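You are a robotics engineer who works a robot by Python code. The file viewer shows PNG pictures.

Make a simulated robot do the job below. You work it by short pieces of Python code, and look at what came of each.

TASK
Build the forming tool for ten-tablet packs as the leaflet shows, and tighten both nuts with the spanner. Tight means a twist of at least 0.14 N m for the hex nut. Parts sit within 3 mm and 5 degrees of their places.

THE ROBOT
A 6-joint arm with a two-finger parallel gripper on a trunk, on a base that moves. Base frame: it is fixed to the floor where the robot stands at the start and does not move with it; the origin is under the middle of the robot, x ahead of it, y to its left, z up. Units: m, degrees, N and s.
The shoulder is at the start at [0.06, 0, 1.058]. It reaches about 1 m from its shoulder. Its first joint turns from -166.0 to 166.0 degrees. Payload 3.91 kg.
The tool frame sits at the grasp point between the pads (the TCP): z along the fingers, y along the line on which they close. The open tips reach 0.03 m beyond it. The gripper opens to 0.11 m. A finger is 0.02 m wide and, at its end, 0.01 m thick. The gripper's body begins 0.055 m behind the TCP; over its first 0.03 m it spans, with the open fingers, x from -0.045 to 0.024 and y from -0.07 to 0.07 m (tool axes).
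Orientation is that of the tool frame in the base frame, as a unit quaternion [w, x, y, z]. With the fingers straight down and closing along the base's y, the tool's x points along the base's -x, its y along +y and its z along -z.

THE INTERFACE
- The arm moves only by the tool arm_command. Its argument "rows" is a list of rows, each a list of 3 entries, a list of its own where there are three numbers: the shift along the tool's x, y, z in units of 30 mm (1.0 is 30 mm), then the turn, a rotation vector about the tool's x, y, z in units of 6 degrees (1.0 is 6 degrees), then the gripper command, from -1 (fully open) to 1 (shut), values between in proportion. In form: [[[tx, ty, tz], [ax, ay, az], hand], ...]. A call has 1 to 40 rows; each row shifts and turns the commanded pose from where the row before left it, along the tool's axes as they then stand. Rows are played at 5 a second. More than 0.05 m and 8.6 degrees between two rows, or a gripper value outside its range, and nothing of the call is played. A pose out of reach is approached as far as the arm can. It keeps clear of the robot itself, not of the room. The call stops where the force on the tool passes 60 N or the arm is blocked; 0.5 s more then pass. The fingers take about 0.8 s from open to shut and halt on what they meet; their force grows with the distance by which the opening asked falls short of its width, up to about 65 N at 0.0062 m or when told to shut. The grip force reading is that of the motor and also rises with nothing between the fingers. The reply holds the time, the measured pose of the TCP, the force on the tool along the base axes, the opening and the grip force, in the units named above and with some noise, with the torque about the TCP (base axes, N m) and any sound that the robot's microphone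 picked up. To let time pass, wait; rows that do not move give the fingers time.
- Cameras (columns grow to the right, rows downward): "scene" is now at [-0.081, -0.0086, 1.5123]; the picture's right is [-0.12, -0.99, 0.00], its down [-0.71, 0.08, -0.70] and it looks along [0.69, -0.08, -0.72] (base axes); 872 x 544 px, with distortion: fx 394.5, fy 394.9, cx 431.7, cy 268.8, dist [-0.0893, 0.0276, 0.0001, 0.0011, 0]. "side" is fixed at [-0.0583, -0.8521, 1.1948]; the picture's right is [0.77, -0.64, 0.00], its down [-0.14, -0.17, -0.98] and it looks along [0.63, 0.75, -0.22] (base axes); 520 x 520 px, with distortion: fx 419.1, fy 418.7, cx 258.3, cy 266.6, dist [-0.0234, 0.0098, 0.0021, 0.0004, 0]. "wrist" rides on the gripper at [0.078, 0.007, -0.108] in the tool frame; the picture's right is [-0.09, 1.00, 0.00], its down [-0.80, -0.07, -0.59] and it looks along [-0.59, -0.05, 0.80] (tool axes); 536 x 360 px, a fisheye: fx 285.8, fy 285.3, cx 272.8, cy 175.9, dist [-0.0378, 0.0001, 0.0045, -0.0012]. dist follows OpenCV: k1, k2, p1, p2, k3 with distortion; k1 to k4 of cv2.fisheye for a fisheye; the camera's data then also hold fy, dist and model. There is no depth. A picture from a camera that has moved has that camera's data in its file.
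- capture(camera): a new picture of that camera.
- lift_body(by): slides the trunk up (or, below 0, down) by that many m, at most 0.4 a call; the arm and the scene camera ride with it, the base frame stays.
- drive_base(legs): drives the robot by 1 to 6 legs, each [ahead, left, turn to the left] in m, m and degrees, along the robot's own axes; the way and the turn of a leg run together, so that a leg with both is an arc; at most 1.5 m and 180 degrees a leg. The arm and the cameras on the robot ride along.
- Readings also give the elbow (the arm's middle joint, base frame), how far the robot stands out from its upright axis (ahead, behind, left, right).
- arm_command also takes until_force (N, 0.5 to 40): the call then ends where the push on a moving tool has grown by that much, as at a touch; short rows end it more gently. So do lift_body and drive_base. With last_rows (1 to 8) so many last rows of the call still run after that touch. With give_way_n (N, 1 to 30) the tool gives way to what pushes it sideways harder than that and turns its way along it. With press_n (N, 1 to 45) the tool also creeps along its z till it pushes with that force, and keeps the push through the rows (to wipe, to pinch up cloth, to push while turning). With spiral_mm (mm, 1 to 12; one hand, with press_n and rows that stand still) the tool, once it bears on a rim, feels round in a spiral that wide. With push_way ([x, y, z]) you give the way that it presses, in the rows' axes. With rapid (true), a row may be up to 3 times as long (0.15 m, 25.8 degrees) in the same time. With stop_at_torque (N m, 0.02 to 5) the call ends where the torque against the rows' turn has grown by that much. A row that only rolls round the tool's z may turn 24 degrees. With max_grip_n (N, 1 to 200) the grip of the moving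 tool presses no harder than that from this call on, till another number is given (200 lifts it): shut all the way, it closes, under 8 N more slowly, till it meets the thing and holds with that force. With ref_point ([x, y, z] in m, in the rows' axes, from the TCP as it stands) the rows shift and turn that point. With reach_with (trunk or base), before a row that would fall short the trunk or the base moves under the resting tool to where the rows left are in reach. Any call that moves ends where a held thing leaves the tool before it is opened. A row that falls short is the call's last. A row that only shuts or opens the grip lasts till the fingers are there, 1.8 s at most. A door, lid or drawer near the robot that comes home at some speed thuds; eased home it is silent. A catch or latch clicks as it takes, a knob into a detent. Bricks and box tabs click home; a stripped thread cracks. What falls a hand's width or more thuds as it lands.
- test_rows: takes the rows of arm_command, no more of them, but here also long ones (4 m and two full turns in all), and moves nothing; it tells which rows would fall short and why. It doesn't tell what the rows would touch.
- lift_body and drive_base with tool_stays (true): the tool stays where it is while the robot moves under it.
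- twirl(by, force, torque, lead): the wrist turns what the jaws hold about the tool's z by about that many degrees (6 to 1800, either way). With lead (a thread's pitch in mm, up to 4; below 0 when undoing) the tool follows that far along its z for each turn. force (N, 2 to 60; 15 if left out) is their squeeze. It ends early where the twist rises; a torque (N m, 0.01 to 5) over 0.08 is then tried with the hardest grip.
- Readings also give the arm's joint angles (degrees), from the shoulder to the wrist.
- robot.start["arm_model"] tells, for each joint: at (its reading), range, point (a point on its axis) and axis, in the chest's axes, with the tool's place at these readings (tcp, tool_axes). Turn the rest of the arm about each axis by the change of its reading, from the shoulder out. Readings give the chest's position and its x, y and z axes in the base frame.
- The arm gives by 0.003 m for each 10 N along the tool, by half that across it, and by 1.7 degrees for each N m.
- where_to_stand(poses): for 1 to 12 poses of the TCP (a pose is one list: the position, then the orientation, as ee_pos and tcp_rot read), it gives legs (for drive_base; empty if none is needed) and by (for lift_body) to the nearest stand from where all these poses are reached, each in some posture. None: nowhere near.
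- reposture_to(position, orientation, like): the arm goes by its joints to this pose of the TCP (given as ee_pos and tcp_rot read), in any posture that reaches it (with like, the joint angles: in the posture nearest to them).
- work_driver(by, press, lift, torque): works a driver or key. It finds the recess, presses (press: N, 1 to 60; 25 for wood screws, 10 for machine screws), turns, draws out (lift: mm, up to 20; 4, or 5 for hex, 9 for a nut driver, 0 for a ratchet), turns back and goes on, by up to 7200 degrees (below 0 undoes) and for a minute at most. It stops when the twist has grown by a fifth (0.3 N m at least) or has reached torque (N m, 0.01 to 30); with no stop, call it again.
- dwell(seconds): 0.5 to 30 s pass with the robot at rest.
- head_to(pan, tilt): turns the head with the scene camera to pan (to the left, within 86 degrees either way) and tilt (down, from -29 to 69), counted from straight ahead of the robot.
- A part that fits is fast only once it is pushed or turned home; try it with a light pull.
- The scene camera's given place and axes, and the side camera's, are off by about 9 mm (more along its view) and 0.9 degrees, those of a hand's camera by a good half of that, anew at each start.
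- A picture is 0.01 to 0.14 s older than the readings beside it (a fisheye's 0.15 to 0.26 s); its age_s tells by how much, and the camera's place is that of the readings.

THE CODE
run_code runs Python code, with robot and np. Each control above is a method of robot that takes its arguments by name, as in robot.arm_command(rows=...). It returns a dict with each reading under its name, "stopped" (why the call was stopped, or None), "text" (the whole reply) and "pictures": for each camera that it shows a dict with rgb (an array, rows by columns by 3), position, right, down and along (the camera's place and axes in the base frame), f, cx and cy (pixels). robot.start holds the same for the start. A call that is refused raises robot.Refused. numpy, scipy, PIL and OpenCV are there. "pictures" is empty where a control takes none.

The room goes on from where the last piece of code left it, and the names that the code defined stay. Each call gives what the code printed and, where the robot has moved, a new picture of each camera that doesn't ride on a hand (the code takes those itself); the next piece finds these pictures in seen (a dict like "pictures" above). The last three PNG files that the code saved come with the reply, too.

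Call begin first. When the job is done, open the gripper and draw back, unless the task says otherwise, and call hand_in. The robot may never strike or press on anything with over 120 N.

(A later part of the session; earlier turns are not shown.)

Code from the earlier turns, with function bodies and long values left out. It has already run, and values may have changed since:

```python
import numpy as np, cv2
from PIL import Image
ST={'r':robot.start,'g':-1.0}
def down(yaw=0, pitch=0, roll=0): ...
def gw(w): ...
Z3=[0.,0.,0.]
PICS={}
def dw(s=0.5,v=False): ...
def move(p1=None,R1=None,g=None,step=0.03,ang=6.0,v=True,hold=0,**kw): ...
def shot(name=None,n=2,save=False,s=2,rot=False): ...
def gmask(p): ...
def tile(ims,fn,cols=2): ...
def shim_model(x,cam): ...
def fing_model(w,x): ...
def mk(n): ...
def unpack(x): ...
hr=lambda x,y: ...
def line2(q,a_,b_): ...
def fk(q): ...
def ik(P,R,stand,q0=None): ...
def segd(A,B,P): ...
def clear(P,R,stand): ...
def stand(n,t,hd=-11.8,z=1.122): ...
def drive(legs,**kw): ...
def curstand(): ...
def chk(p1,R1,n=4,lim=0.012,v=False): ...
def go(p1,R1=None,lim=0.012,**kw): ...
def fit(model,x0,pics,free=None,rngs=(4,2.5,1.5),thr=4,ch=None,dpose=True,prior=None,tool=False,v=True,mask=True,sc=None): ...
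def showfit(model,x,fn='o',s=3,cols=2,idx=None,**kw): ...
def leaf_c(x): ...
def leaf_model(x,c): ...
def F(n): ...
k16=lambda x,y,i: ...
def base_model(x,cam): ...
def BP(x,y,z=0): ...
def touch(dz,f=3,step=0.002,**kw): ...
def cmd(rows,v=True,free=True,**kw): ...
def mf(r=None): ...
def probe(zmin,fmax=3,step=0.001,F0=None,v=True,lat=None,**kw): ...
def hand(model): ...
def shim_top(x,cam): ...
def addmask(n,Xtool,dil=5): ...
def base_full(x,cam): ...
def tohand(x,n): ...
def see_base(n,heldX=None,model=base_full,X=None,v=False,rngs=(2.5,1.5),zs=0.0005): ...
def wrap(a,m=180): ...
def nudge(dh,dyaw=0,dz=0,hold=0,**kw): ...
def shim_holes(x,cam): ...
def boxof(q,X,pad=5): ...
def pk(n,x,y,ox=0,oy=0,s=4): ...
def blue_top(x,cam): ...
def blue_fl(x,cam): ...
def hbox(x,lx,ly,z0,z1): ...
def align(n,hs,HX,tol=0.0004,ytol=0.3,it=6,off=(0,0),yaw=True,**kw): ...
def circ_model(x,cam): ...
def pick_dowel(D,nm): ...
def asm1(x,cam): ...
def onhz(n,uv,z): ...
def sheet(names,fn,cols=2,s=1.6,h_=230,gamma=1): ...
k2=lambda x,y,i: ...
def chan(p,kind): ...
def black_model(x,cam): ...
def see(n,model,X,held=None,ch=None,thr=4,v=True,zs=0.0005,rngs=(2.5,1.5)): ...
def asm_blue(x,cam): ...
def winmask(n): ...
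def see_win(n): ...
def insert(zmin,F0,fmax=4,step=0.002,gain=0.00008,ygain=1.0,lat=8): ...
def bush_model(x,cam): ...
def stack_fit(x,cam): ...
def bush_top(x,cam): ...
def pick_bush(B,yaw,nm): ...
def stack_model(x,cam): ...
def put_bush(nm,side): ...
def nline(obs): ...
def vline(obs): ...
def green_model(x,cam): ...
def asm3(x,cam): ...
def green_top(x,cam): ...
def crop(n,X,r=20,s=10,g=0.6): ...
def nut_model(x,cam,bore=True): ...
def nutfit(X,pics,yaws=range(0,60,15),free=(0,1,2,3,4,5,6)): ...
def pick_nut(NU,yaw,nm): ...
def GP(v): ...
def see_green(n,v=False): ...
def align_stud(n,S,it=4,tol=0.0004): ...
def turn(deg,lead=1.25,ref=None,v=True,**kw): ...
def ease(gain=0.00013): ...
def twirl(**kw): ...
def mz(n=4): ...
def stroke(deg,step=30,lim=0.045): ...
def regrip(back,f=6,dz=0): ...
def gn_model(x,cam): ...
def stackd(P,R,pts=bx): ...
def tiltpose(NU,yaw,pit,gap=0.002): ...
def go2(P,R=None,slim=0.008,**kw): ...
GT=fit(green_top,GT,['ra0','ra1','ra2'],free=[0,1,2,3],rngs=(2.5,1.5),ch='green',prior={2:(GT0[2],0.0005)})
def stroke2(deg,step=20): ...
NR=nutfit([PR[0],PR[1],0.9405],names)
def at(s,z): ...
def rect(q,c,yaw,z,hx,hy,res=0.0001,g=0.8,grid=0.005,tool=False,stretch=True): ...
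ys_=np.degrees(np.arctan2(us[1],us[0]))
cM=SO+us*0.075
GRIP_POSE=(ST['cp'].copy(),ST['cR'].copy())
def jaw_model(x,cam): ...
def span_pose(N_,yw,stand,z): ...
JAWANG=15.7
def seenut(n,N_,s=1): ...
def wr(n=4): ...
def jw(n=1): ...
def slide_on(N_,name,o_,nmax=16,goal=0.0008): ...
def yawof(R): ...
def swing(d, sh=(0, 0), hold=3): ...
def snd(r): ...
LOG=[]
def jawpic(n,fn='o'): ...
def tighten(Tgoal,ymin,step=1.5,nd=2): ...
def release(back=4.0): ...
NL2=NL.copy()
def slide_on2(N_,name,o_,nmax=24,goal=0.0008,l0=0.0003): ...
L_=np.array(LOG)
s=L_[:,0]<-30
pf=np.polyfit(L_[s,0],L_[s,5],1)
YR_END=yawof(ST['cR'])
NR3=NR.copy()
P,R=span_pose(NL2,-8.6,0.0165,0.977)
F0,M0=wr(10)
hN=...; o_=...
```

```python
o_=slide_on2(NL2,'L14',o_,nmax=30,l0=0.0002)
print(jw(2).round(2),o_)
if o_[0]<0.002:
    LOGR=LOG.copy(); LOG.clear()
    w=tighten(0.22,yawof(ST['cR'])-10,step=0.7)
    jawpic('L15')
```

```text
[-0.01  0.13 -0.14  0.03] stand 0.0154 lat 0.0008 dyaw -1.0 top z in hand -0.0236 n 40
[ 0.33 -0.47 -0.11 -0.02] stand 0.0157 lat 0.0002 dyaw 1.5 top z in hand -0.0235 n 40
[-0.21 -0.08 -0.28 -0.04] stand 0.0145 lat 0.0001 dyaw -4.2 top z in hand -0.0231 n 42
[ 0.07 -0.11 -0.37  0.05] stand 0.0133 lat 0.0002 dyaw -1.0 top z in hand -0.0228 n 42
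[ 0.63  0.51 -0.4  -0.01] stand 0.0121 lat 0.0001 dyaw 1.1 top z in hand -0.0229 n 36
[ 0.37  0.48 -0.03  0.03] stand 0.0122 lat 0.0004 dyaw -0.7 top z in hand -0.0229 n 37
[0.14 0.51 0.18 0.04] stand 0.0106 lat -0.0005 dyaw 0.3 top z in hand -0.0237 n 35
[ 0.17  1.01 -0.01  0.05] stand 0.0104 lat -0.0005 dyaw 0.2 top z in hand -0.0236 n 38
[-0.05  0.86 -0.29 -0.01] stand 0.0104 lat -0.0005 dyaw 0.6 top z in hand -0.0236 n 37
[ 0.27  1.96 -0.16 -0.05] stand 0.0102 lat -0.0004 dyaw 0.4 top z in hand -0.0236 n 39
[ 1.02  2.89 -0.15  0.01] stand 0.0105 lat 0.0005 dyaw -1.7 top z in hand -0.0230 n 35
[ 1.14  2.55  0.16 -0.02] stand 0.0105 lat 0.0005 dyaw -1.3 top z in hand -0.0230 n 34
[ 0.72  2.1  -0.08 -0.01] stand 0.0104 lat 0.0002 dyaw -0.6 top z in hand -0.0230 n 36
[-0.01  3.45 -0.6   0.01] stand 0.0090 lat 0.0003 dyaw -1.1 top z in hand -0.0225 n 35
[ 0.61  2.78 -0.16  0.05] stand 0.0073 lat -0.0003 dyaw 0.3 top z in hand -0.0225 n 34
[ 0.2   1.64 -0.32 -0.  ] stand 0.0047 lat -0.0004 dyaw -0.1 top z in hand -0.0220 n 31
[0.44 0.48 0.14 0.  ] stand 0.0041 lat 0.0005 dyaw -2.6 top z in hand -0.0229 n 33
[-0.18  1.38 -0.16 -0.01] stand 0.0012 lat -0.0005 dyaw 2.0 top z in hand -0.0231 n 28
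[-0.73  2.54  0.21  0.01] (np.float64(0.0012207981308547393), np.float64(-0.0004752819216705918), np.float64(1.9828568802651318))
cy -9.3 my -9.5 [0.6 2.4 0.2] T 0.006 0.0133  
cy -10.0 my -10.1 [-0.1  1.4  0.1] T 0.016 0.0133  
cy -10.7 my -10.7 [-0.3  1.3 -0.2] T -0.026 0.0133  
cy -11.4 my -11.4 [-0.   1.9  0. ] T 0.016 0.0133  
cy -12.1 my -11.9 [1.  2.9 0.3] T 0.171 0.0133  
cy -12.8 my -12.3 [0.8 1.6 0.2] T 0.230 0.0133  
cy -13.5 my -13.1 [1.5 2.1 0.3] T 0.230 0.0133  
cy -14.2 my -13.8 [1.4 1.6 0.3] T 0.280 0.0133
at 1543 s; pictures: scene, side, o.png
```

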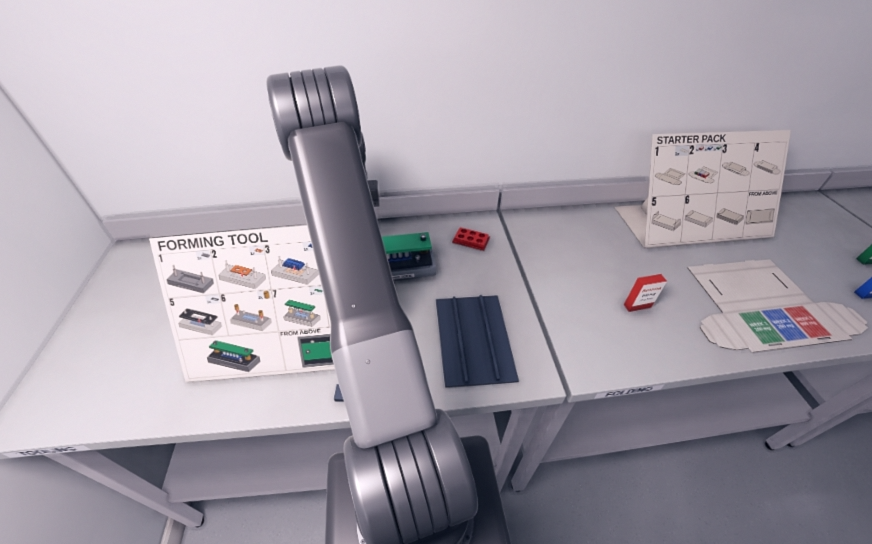

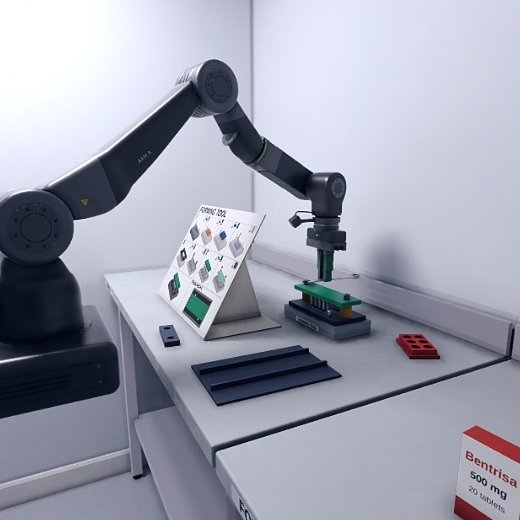

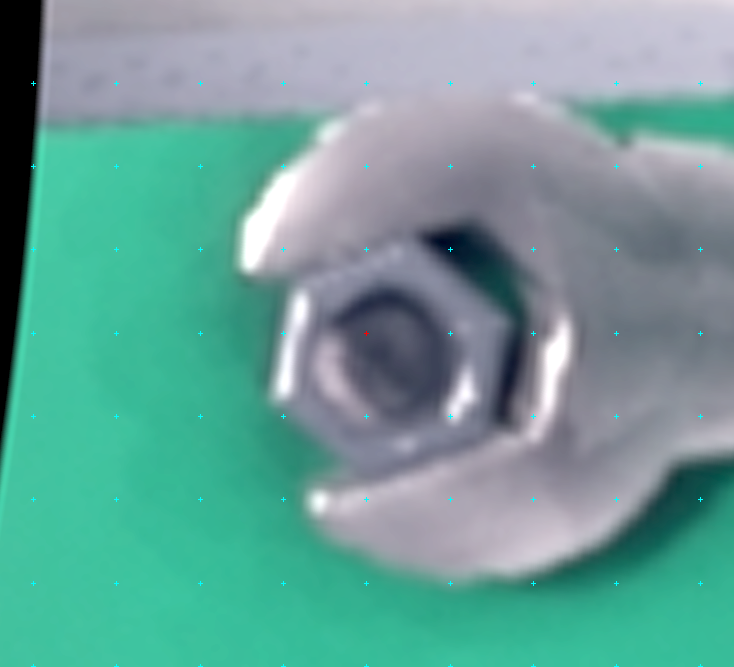

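```python
release(back=3.0)
hN,o_=seenut('L16',NL2)
if o_[0]>0.013:
    go2(ST['cp']*[1,1,0]+[0,0,1.0],step=0.008,hold=1)
    gp,gR=GRIP_POSE; print(gp,yawof(gR))
    go2([0.765,-0.155,1.0],down(40),step=0.02,ang=5)
    go2([gp[0],gp[1],1.0],gR,step=0.02,ang=5,hold=1)
    go2([gp[0],gp[1],0.93],gR,step=0.012,hold=1)
    shot('B0'); sheet(['B0'],'a',cols=1,s=2)
```

```text
back 1.0 [-0.09 -0.42  0.05  0.  ]
back 2.0 [ 0.04 -0.03 -0.16 -0.01]
back 3.0 [0.22 0.03 0.08 0.03]
out 0 [-0.18  0.1  -0.07  0.  ]
out 1 [ 0.16  0.7  -0.16 -0.  ]
out 2 [0.13 0.9  0.12 0.01]
out 3 [ 0.03  0.22 -0.07  0.04]
out 4 [-0.13  0.34 -0.37  0.02]
out 5 [0.13 0.19 0.04 0.02]
out 6 [ 0.06 -0.03 -0.03 -0.02]
out 7 [-0.13  0.21  0.08  0.01]
out 8 [-0.07 -0.17  0.09  0.02]
stand 0.0193 lat 0.0001 dyaw 1.6 top z in hand -0.0227 n 34
t 1559.2 p [ 0.7594 -0.1519  1.0013] z [-0.002 -0.004 -1.   ] yaw -11.2 F [0.7, 0.1, -0.3] M [0.01, 0.03, 0.0] op 0.0133 gf 62.6 stop None {}
[ 0.7844 -0.156   0.8813] 79.26199368551562
t 1562.0 p [ 0.7633 -0.1556  1.0005] z [-0.006 -0.002 -1.   ] yaw 39.8 F [0.3, 0.1, -0.6] M [0.02, 0.02, -0.02] op 0.0133 gf 63.7 stop None {}
t 1563.9 p [ 0.7842 -0.1587  1.0009] z [-0.003  0.    -1.   ] yaw 79.1 F [-0.9, -0.4, -0.5] M [-0.02, -0.01, 0.02] op 0.0133 gf 63.0 stop None {}
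t 1565.5 p [ 0.785  -0.1582  0.93  ] z [ 0.003  0.005 -1.   ] yaw 79.4 F [-0.7, 0.0, -1.4] M [-0.03, 0.01, 0.0] op 0.0133 gf 63.0 stop None {}
at 1566 s; pictures: scene, side, o.png, a.png
```

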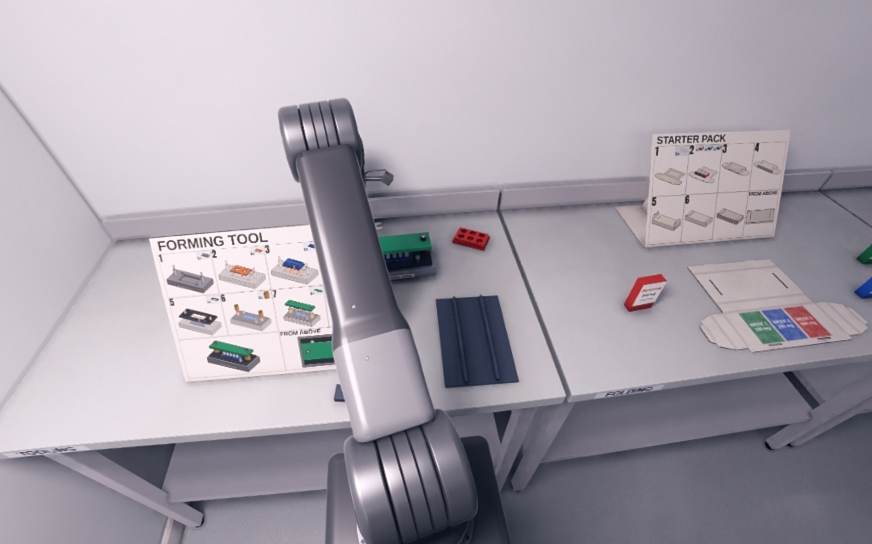

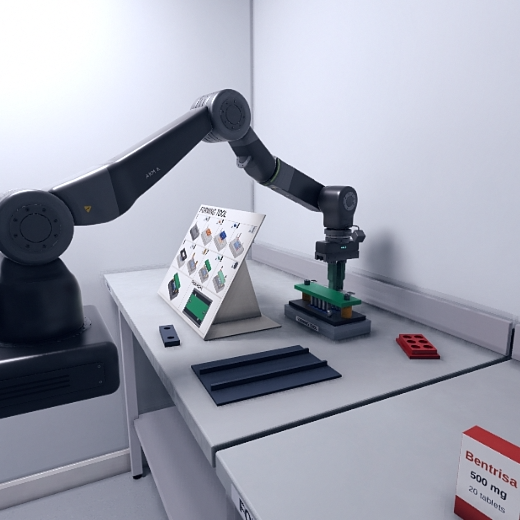

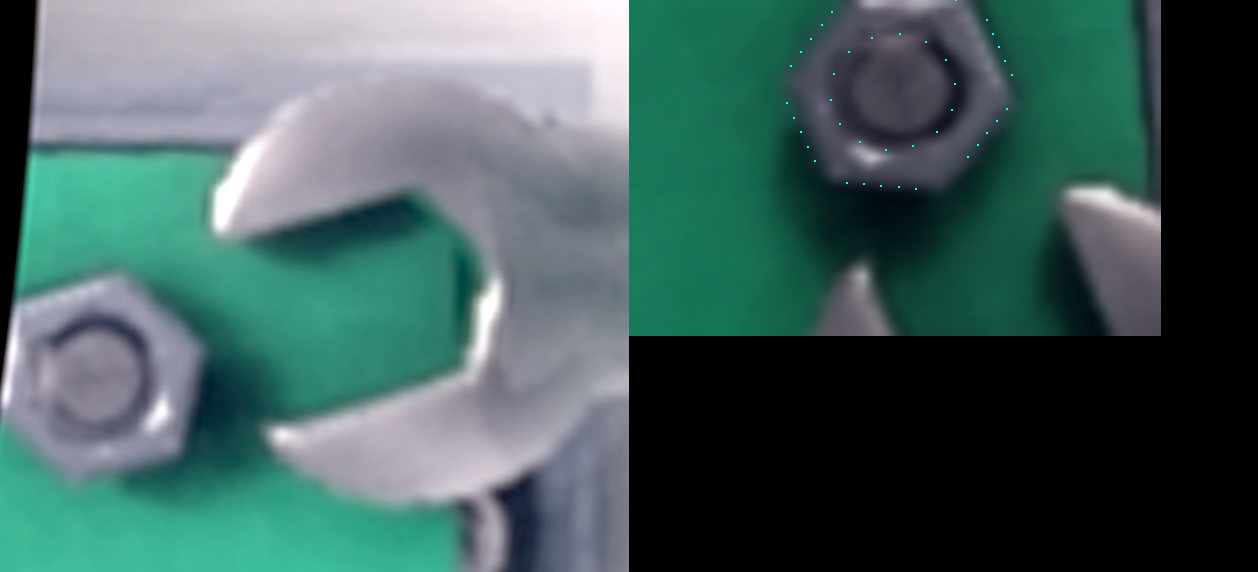

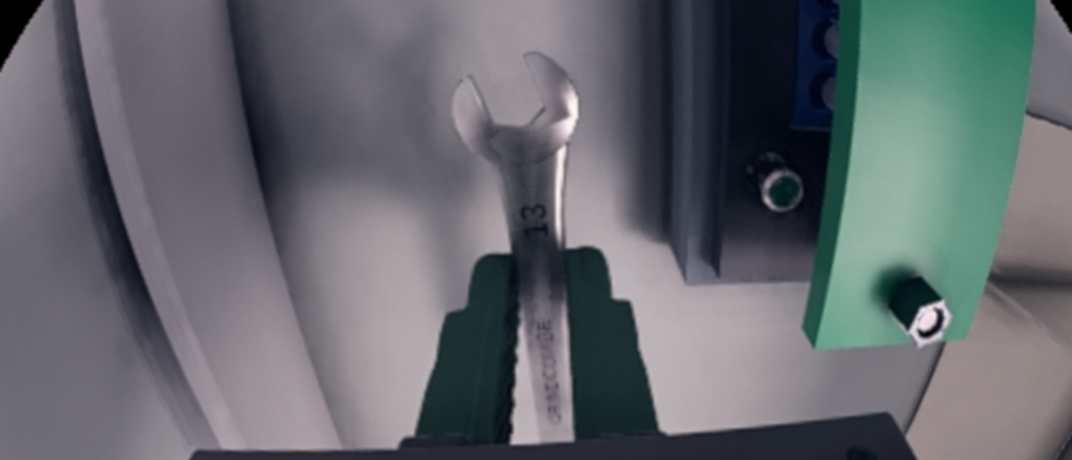

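```python
go2([0.786,-0.1558,0.887],gR,step=0.007,hold=2)
dw(1); F0=mf()
o=probe(0.8803,fmax=0.9,step=0.001,F0=F0)
r=cmd([[Z3,Z3,gw(0.028)]]*5)
shot('B1')
go2(ST['cp']+[0,0,0.02],step=0.005,hold=1)
go2(ST['cp']*[1,1,0]+[0,0,0.95],step=0.015,hold=1)
shot('B2')
tile([rect(F(n),cM,ys_,0.854,0.1,0.025,res=0.000125) for n in ['S0','B2']],'a',1)
```

```text
t 1567.9 p [ 0.7851 -0.157   0.8856] z [ 0.003  0.005 -1.   ] yaw 79.4 F [-0.1, -1.0, -0.9] M [0.0, -0.01, -0.01] op 0.0133 gf 63.1 stop None {}
cz 0.8859 [0.7851, -0.1571, 0.8856] [-0.1 -0.2  0.4] [-0.02, 0.04, 0.02] 0.0133  
cz 0.8849 [0.7859, -0.1568, 0.885] [-0.3 -0.   0. ] [-0.03, 0.02, 0.02] 0.0133  
cz 0.8839 [0.7855, -0.1566, 0.8837] [ 0.4  0.1 -0. ] [0.0, -0.01, 0.0] 0.0133  
cz 0.8829 [0.7856, -0.1561, 0.8832] [-0.2  0.3  0.9] [0.09, 0.0, 0.01] 0.0133  
t 1574.1 p [ 0.786  -0.1558  0.8831] z [-0.002  0.006 -1.   ] yaw 79.5 F [-0.5, -0.7, 0.5] M [-0.02, -0.04, 0.0] op 0.0283 gf 0.1 stop None {}
t 1576.0 p [ 0.7847 -0.1571  0.9028] z [-0.002  0.006 -1.   ] yaw 79.5 F [0.1, -0.4, 1.1] M [0.03, 0.01, -0.02] op 0.0283 gf 0.0 stop None {}
t 1577.3 p [ 0.7857 -0.1583  0.9495] z [-0.002  0.006 -1.   ] yaw 79.5 F [1.0, 0.2, 0.2] M [0.03, 0.01, 0.0] op 0.0283 gf 0.1 stop None {}
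at 1578 s; pictures: scene, side, a.png
```

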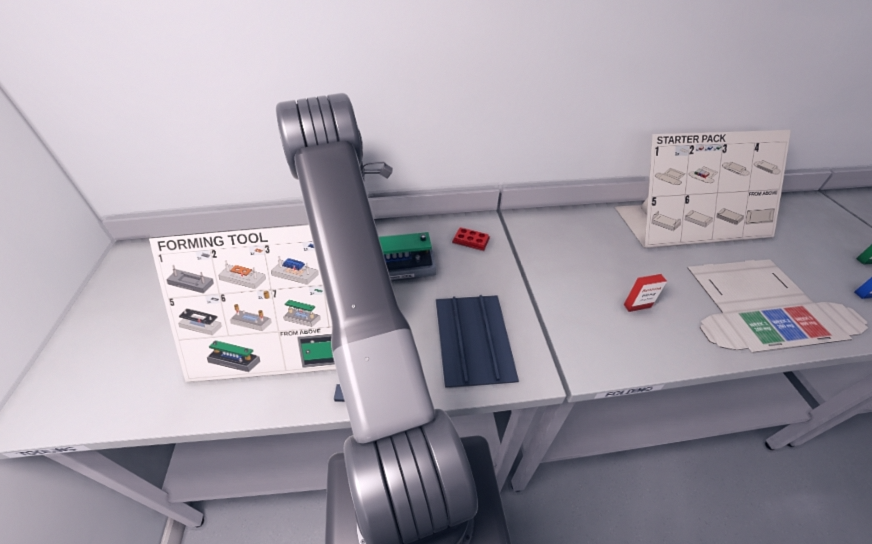

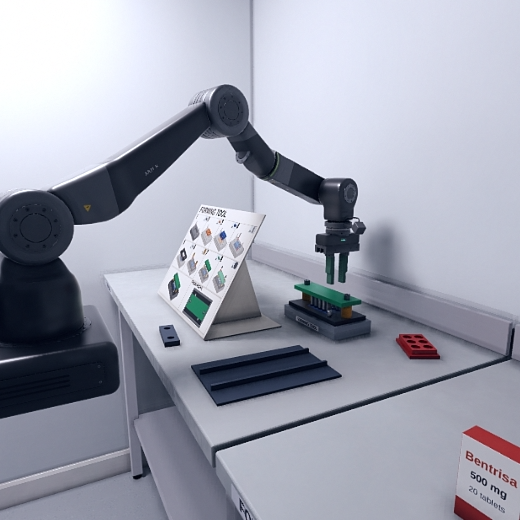

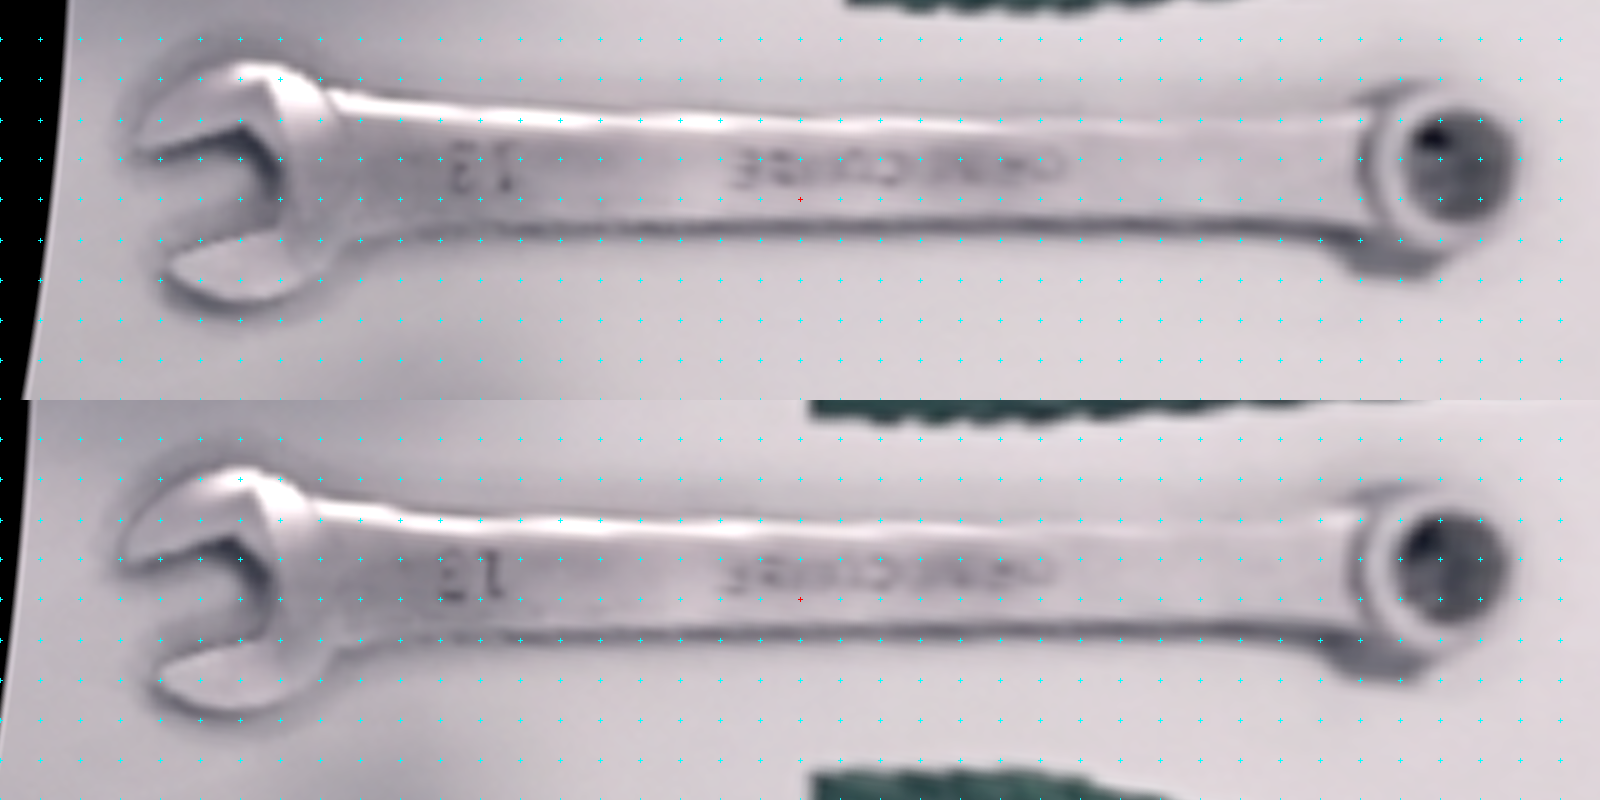

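```python
go2(ST['cp']*[1,1,0]+[0,0,1.02],step=0.02)
move(g=-1.0,hold=3,v=False)
C=GP([0,0,0])
go2([C[0]+0.04,C[1],1.03],down(79),hold=1); shot('E0')
go2([C[0]+0.05,C[1],1.03],down(-11),ang=8,hold=1); shot('E1')
go2([C[0]+0.0,C[1]-0.05,1.03],down(-101),ang=8,hold=1); shot('E2')
go2([C[0]-0.03,C[1]-0.04,1.02],down(-165),ang=8,hold=1); shot('E3')
sheet(['E0','E1','E2','E3'],'a',gamma=0.75)
G3=fit(green_top,GT,['E0','E1','E2','E3'],free=[0,1,2,3]); print(GT)
a1=fit(nut_model,NL2,['E0','E1','E2','E3'],free=[0,1,2,3],rngs=(2,1.2),thr=3); print('expected L',NL2[3]-2)
a2=fit(nut_model,NR3,['E0','E1','E2','E3'],free=[0,1,2,3],rngs=(2,1.2),thr=3); print('expected R',NR3[3])
print(list(PICS.keys())[:40])
```

```text
t 1579.1 p [ 0.7847 -0.1571  1.0219] z [-0.002  0.006 -1.   ] yaw 79.5 F [-0.6, -0.3, 0.3] M [-0.02, 0.02, 0.01] op 0.0283 gf 0.1 stop None {}
t 1582.8 p [ 0.7094 -0.2221  1.0298] z [-0.001  0.002 -1.   ] yaw 79.0 F [-0.1, 0.9, -0.1] M [0.03, 0.0, 0.02] op 0.1098 gf 0.0 stop None {}
t 1586.1 p [ 0.7208 -0.2232  1.0317] z [ 0.  0. -1.] yaw -11.3 F [0.2, 0.0, -0.9] M [0.03, 0.01, 0.0] op 0.1098 gf 0.0 stop None {}
t 1589.7 p [ 0.6703 -0.2718  1.0304] z [-0.    -0.003 -1.   ] yaw -101.0 F [-0.4, -0.1, 0.3] M [-0.01, -0.01, 0.03] op 0.1098 gf 0.1 stop None {}
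t 1592.9 p [ 0.6398 -0.2626  1.0213] z [ 0.001  0.004 -1.   ] yaw -164.9 F [-0.7, 0.3, 0.4] M [0.01, 0.03, 0.0] op 0.1098 gf 0.2 stop None {}
x [0.67101, -0.22199, 0.92876, -11.01523, 0.02783, 0.09175] 
sd [0.00025, 0.00067, 0.00043, 0.07835, 0.0, 0.0] rms px 0.40 n [54, 68, 47, 71]
[  0.671   -0.2217   0.9285 -10.9032   0.0278   0.0918]
x [0.68597, -0.14637, 0.93946, -25.52654, 0.0065, 0.004, 0.012] 
sd [0.00037, 0.0006, 0.00104, 2.4705, 0.0, 0.0, 0.0] rms px 0.43 n [37, 42, 0, 40]
expected L -24.9
x [0.65704, -0.29537, 0.94019, 3.80648, 0.00642, 0.00406, 0.01188] 
sd [0.00037, 0.00044, 0.00102, 2.02265, 0.0, 0.0, 0.0] rms px 0.41 n [0, 43, 42, 41]
expected R 4.877708220570568
['v1', 'v2', 'L1', 'L2', 'L3', 'L4', 'L5', 'v3', 'c0', 'c1', 'c2', 'c3', 'c4', 'c5', 'c6', 'c7', 'c8', 'c9', 'c10', 'f0', 'f1', 'f2', 'f3', 'f4', 'u0', 'u1', 'b0', 'b1', 'b2', 'b3', 'b4', 'b5', 'b6', 'b7', 'b8', 's0', 's1', 's2', 's3', 's4']
at 1593 s; pictures: scene, side, a.png
```

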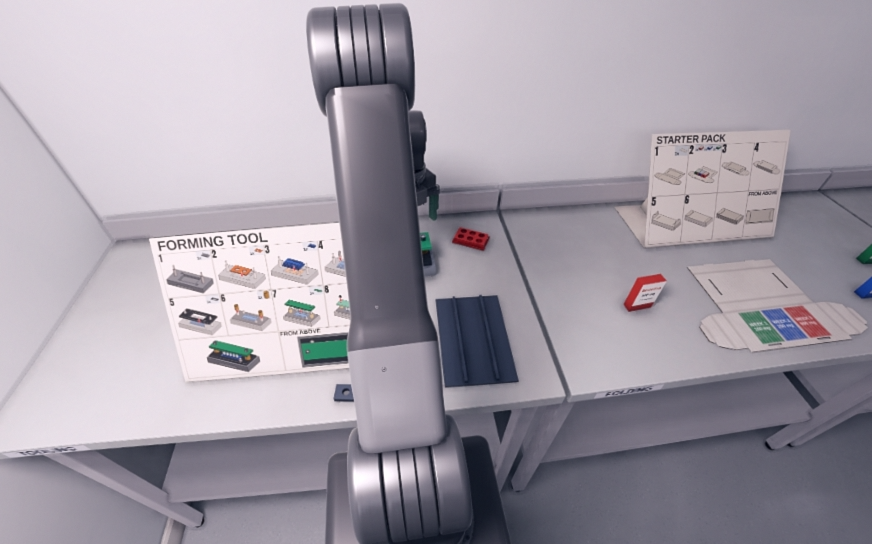

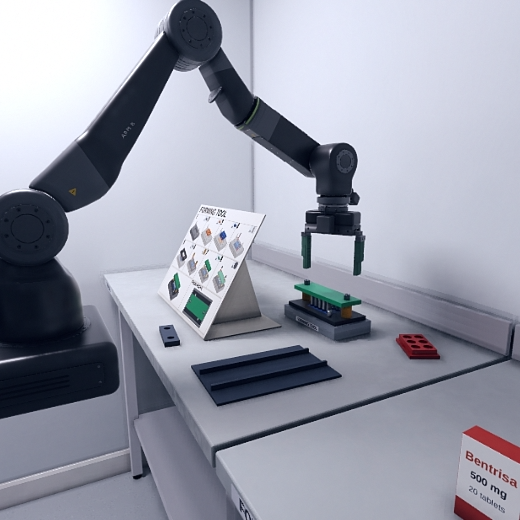

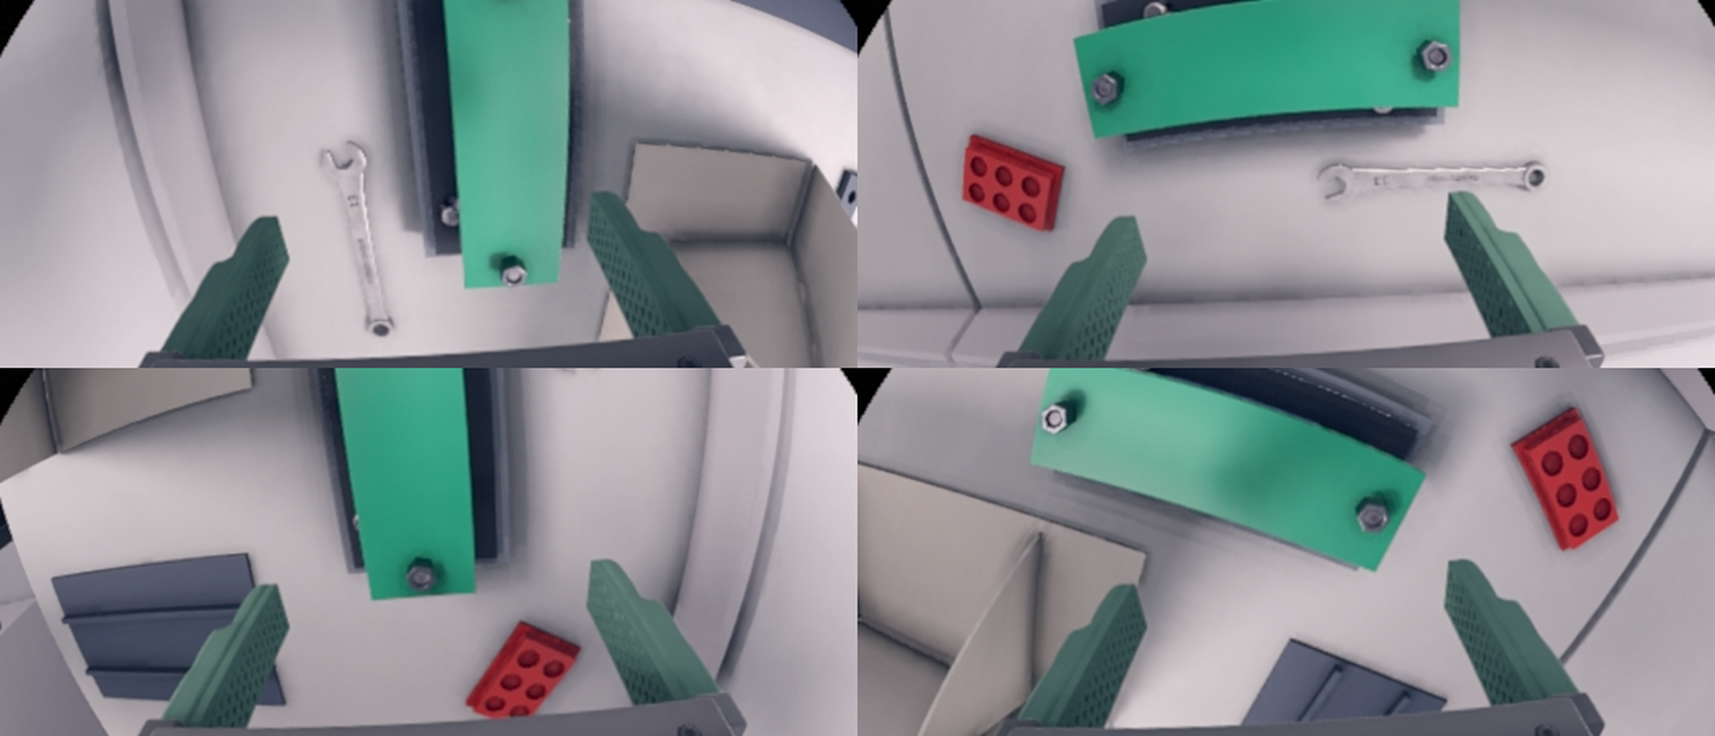

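```python
go2([0.62,-0.33,1.10],down(-110),ang=8,v=False)
go2([0.50,-0.46,1.17],down(-40),ang=8,hold=2)
dw(2,True)
def cap(c):
    r=robot.capture(camera=c); return r['pictures'][c]
s1=cap('side'); s0=robot.start['pictures']['side']
tile([Image.fromarray(s['rgb']).crop((120,180,480,430)).resize((864,600),Image.LANCZOS) for s in(s0,s1)],'a',2)
sc=cap('scene'); im=Image.fromarray(sc['rgb']).crop((140,190,500,420)).resize((1620,1035),Image.LANCZOS); im.save('b.png')
Image.fromarray(s1['rgb']).crop((275,265,385,350)).resize((1100,850),Image.BICUBIC).save('c.png')
```

```text
t 1597.7 p [ 0.4981 -0.4605  1.1692] z [ 0.003 -0.003 -1.   ] yaw -39.8 F [0.2, 0.1, -1.1] M [0.0, 0.02, -0.01] op 0.1098 gf 0.1 stop None {}
t 1599.7 p [ 0.4981 -0.4604  1.1691] z [ 0.003 -0.003 -1.   ] yaw -39.8 F [-0.4, -0.4, -0.6] M [-0.01, 0.01, 0.02] op 0.1098 gf 0.1 stop None {}
at 1600 s; pictures: scene, side, a.png, b.png, c.png
```

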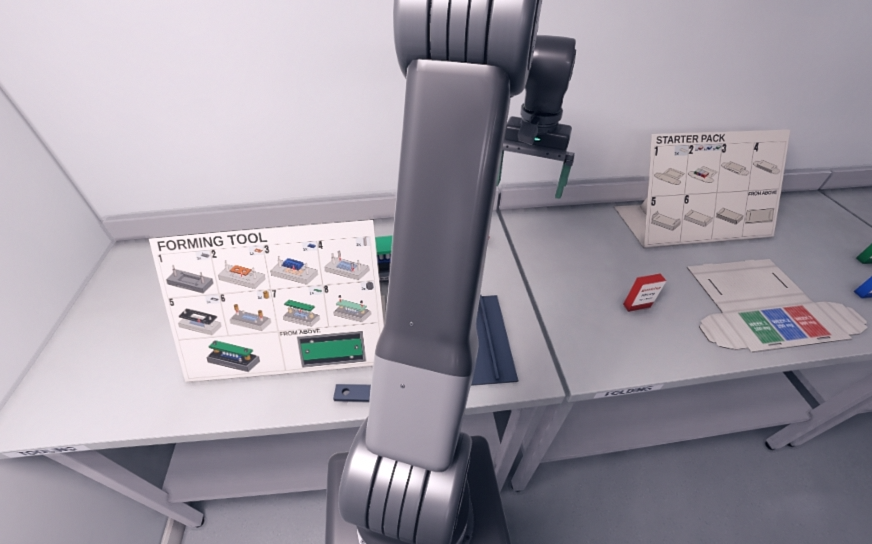

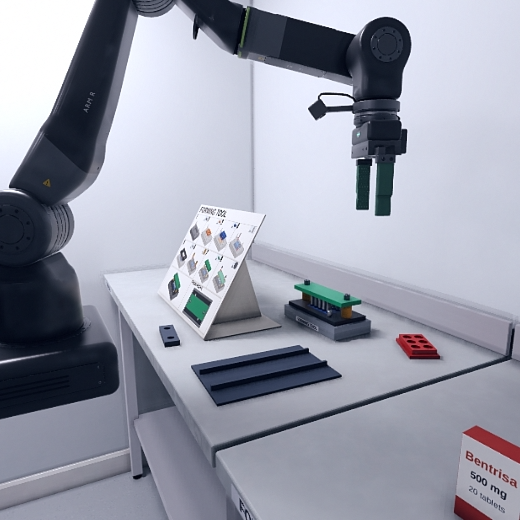

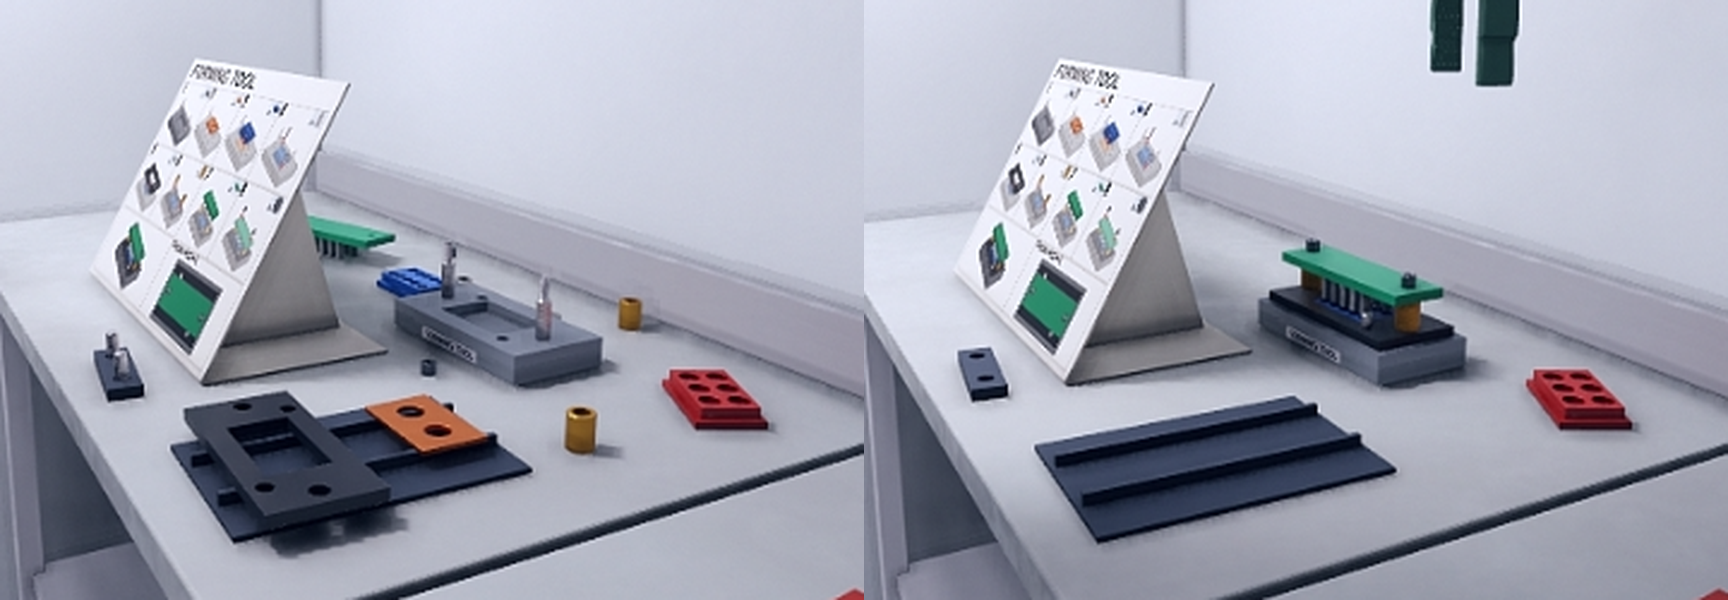

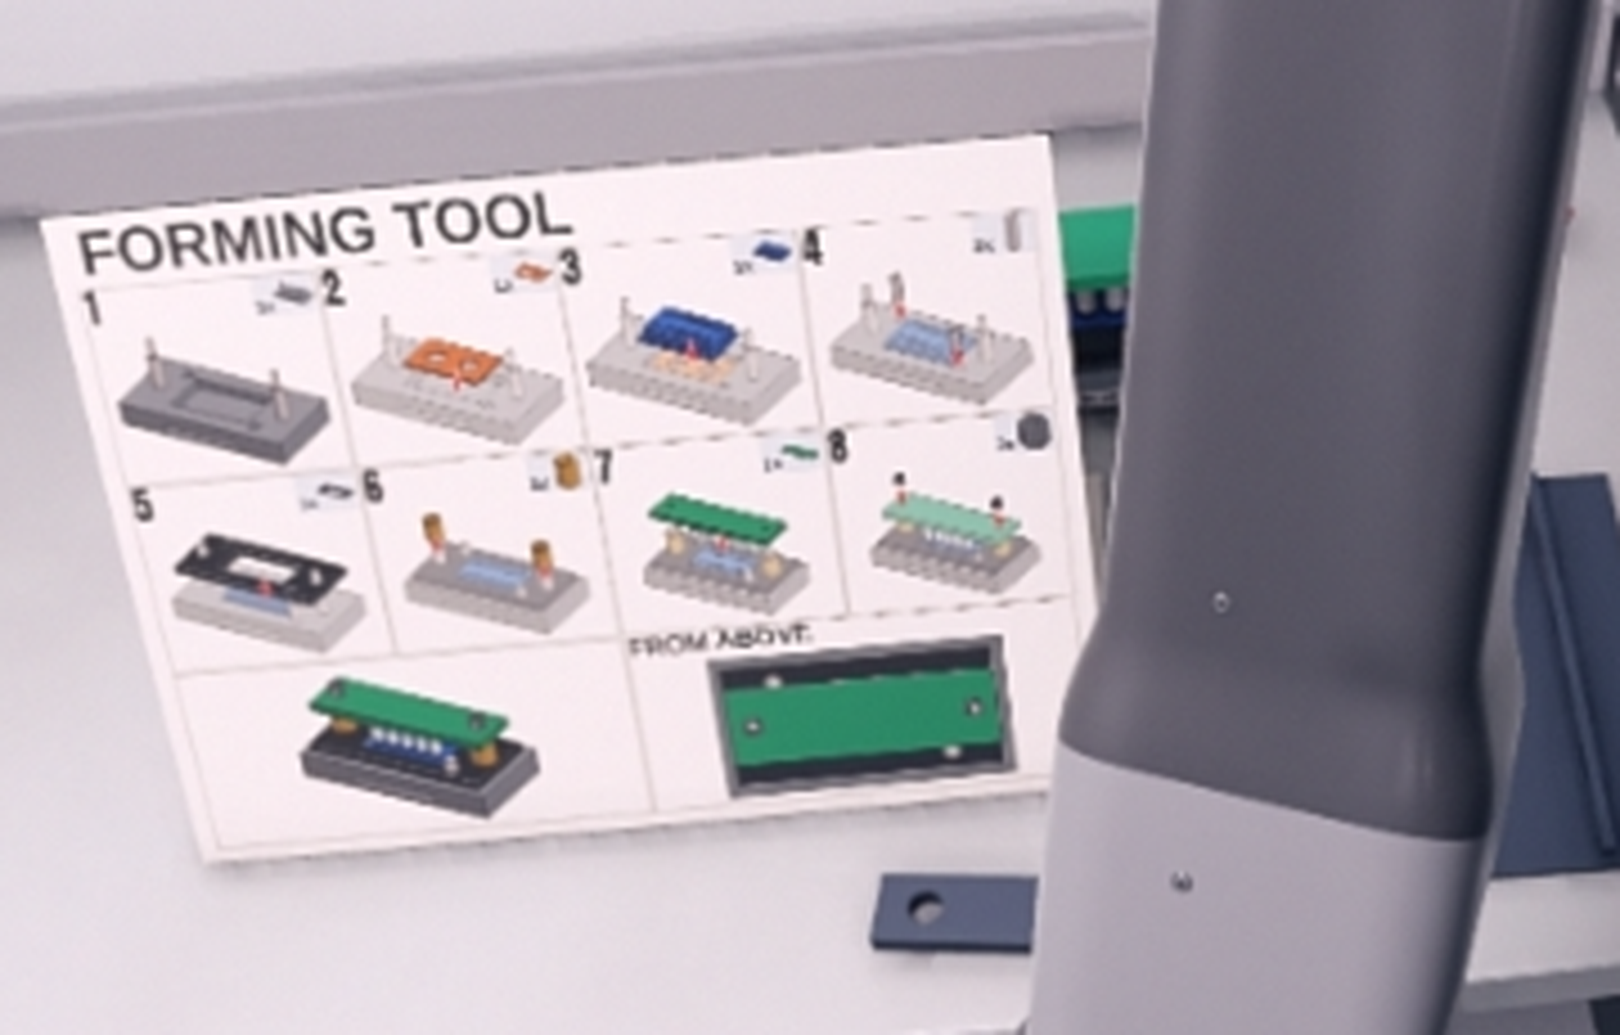

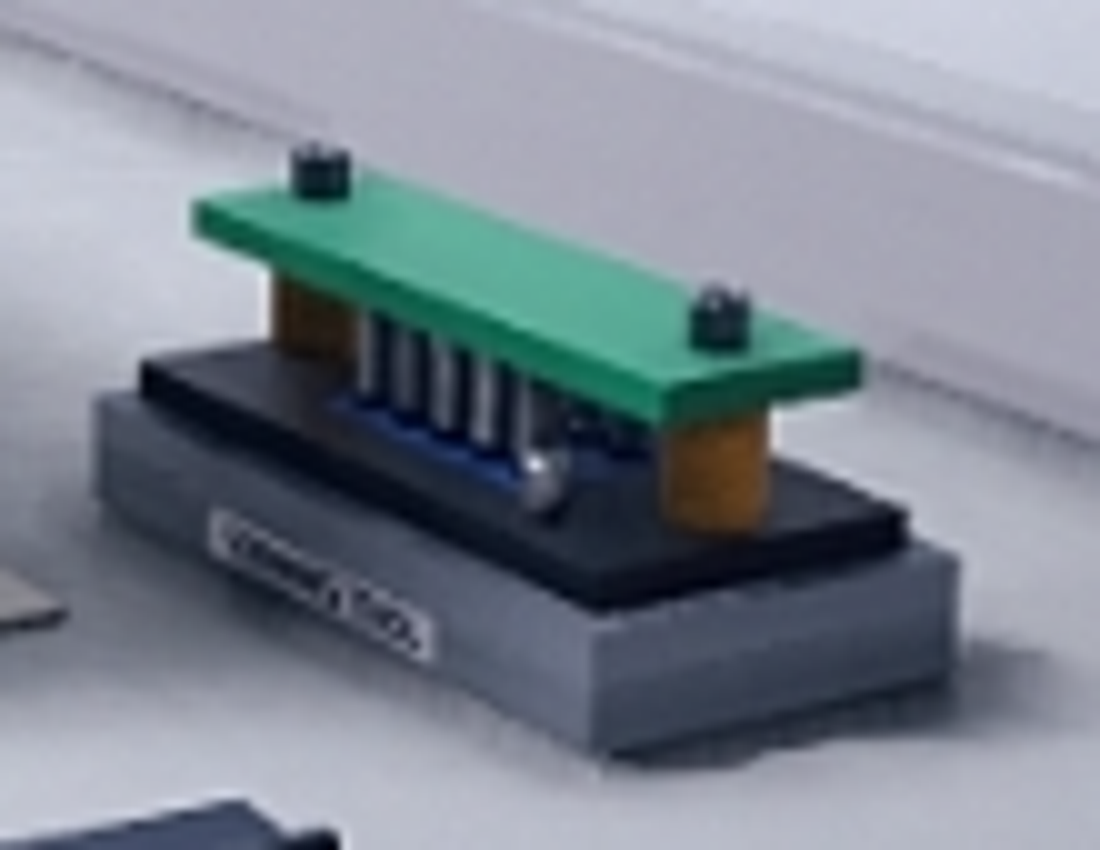

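Request:
hand_in()

```text
Handed in.
```

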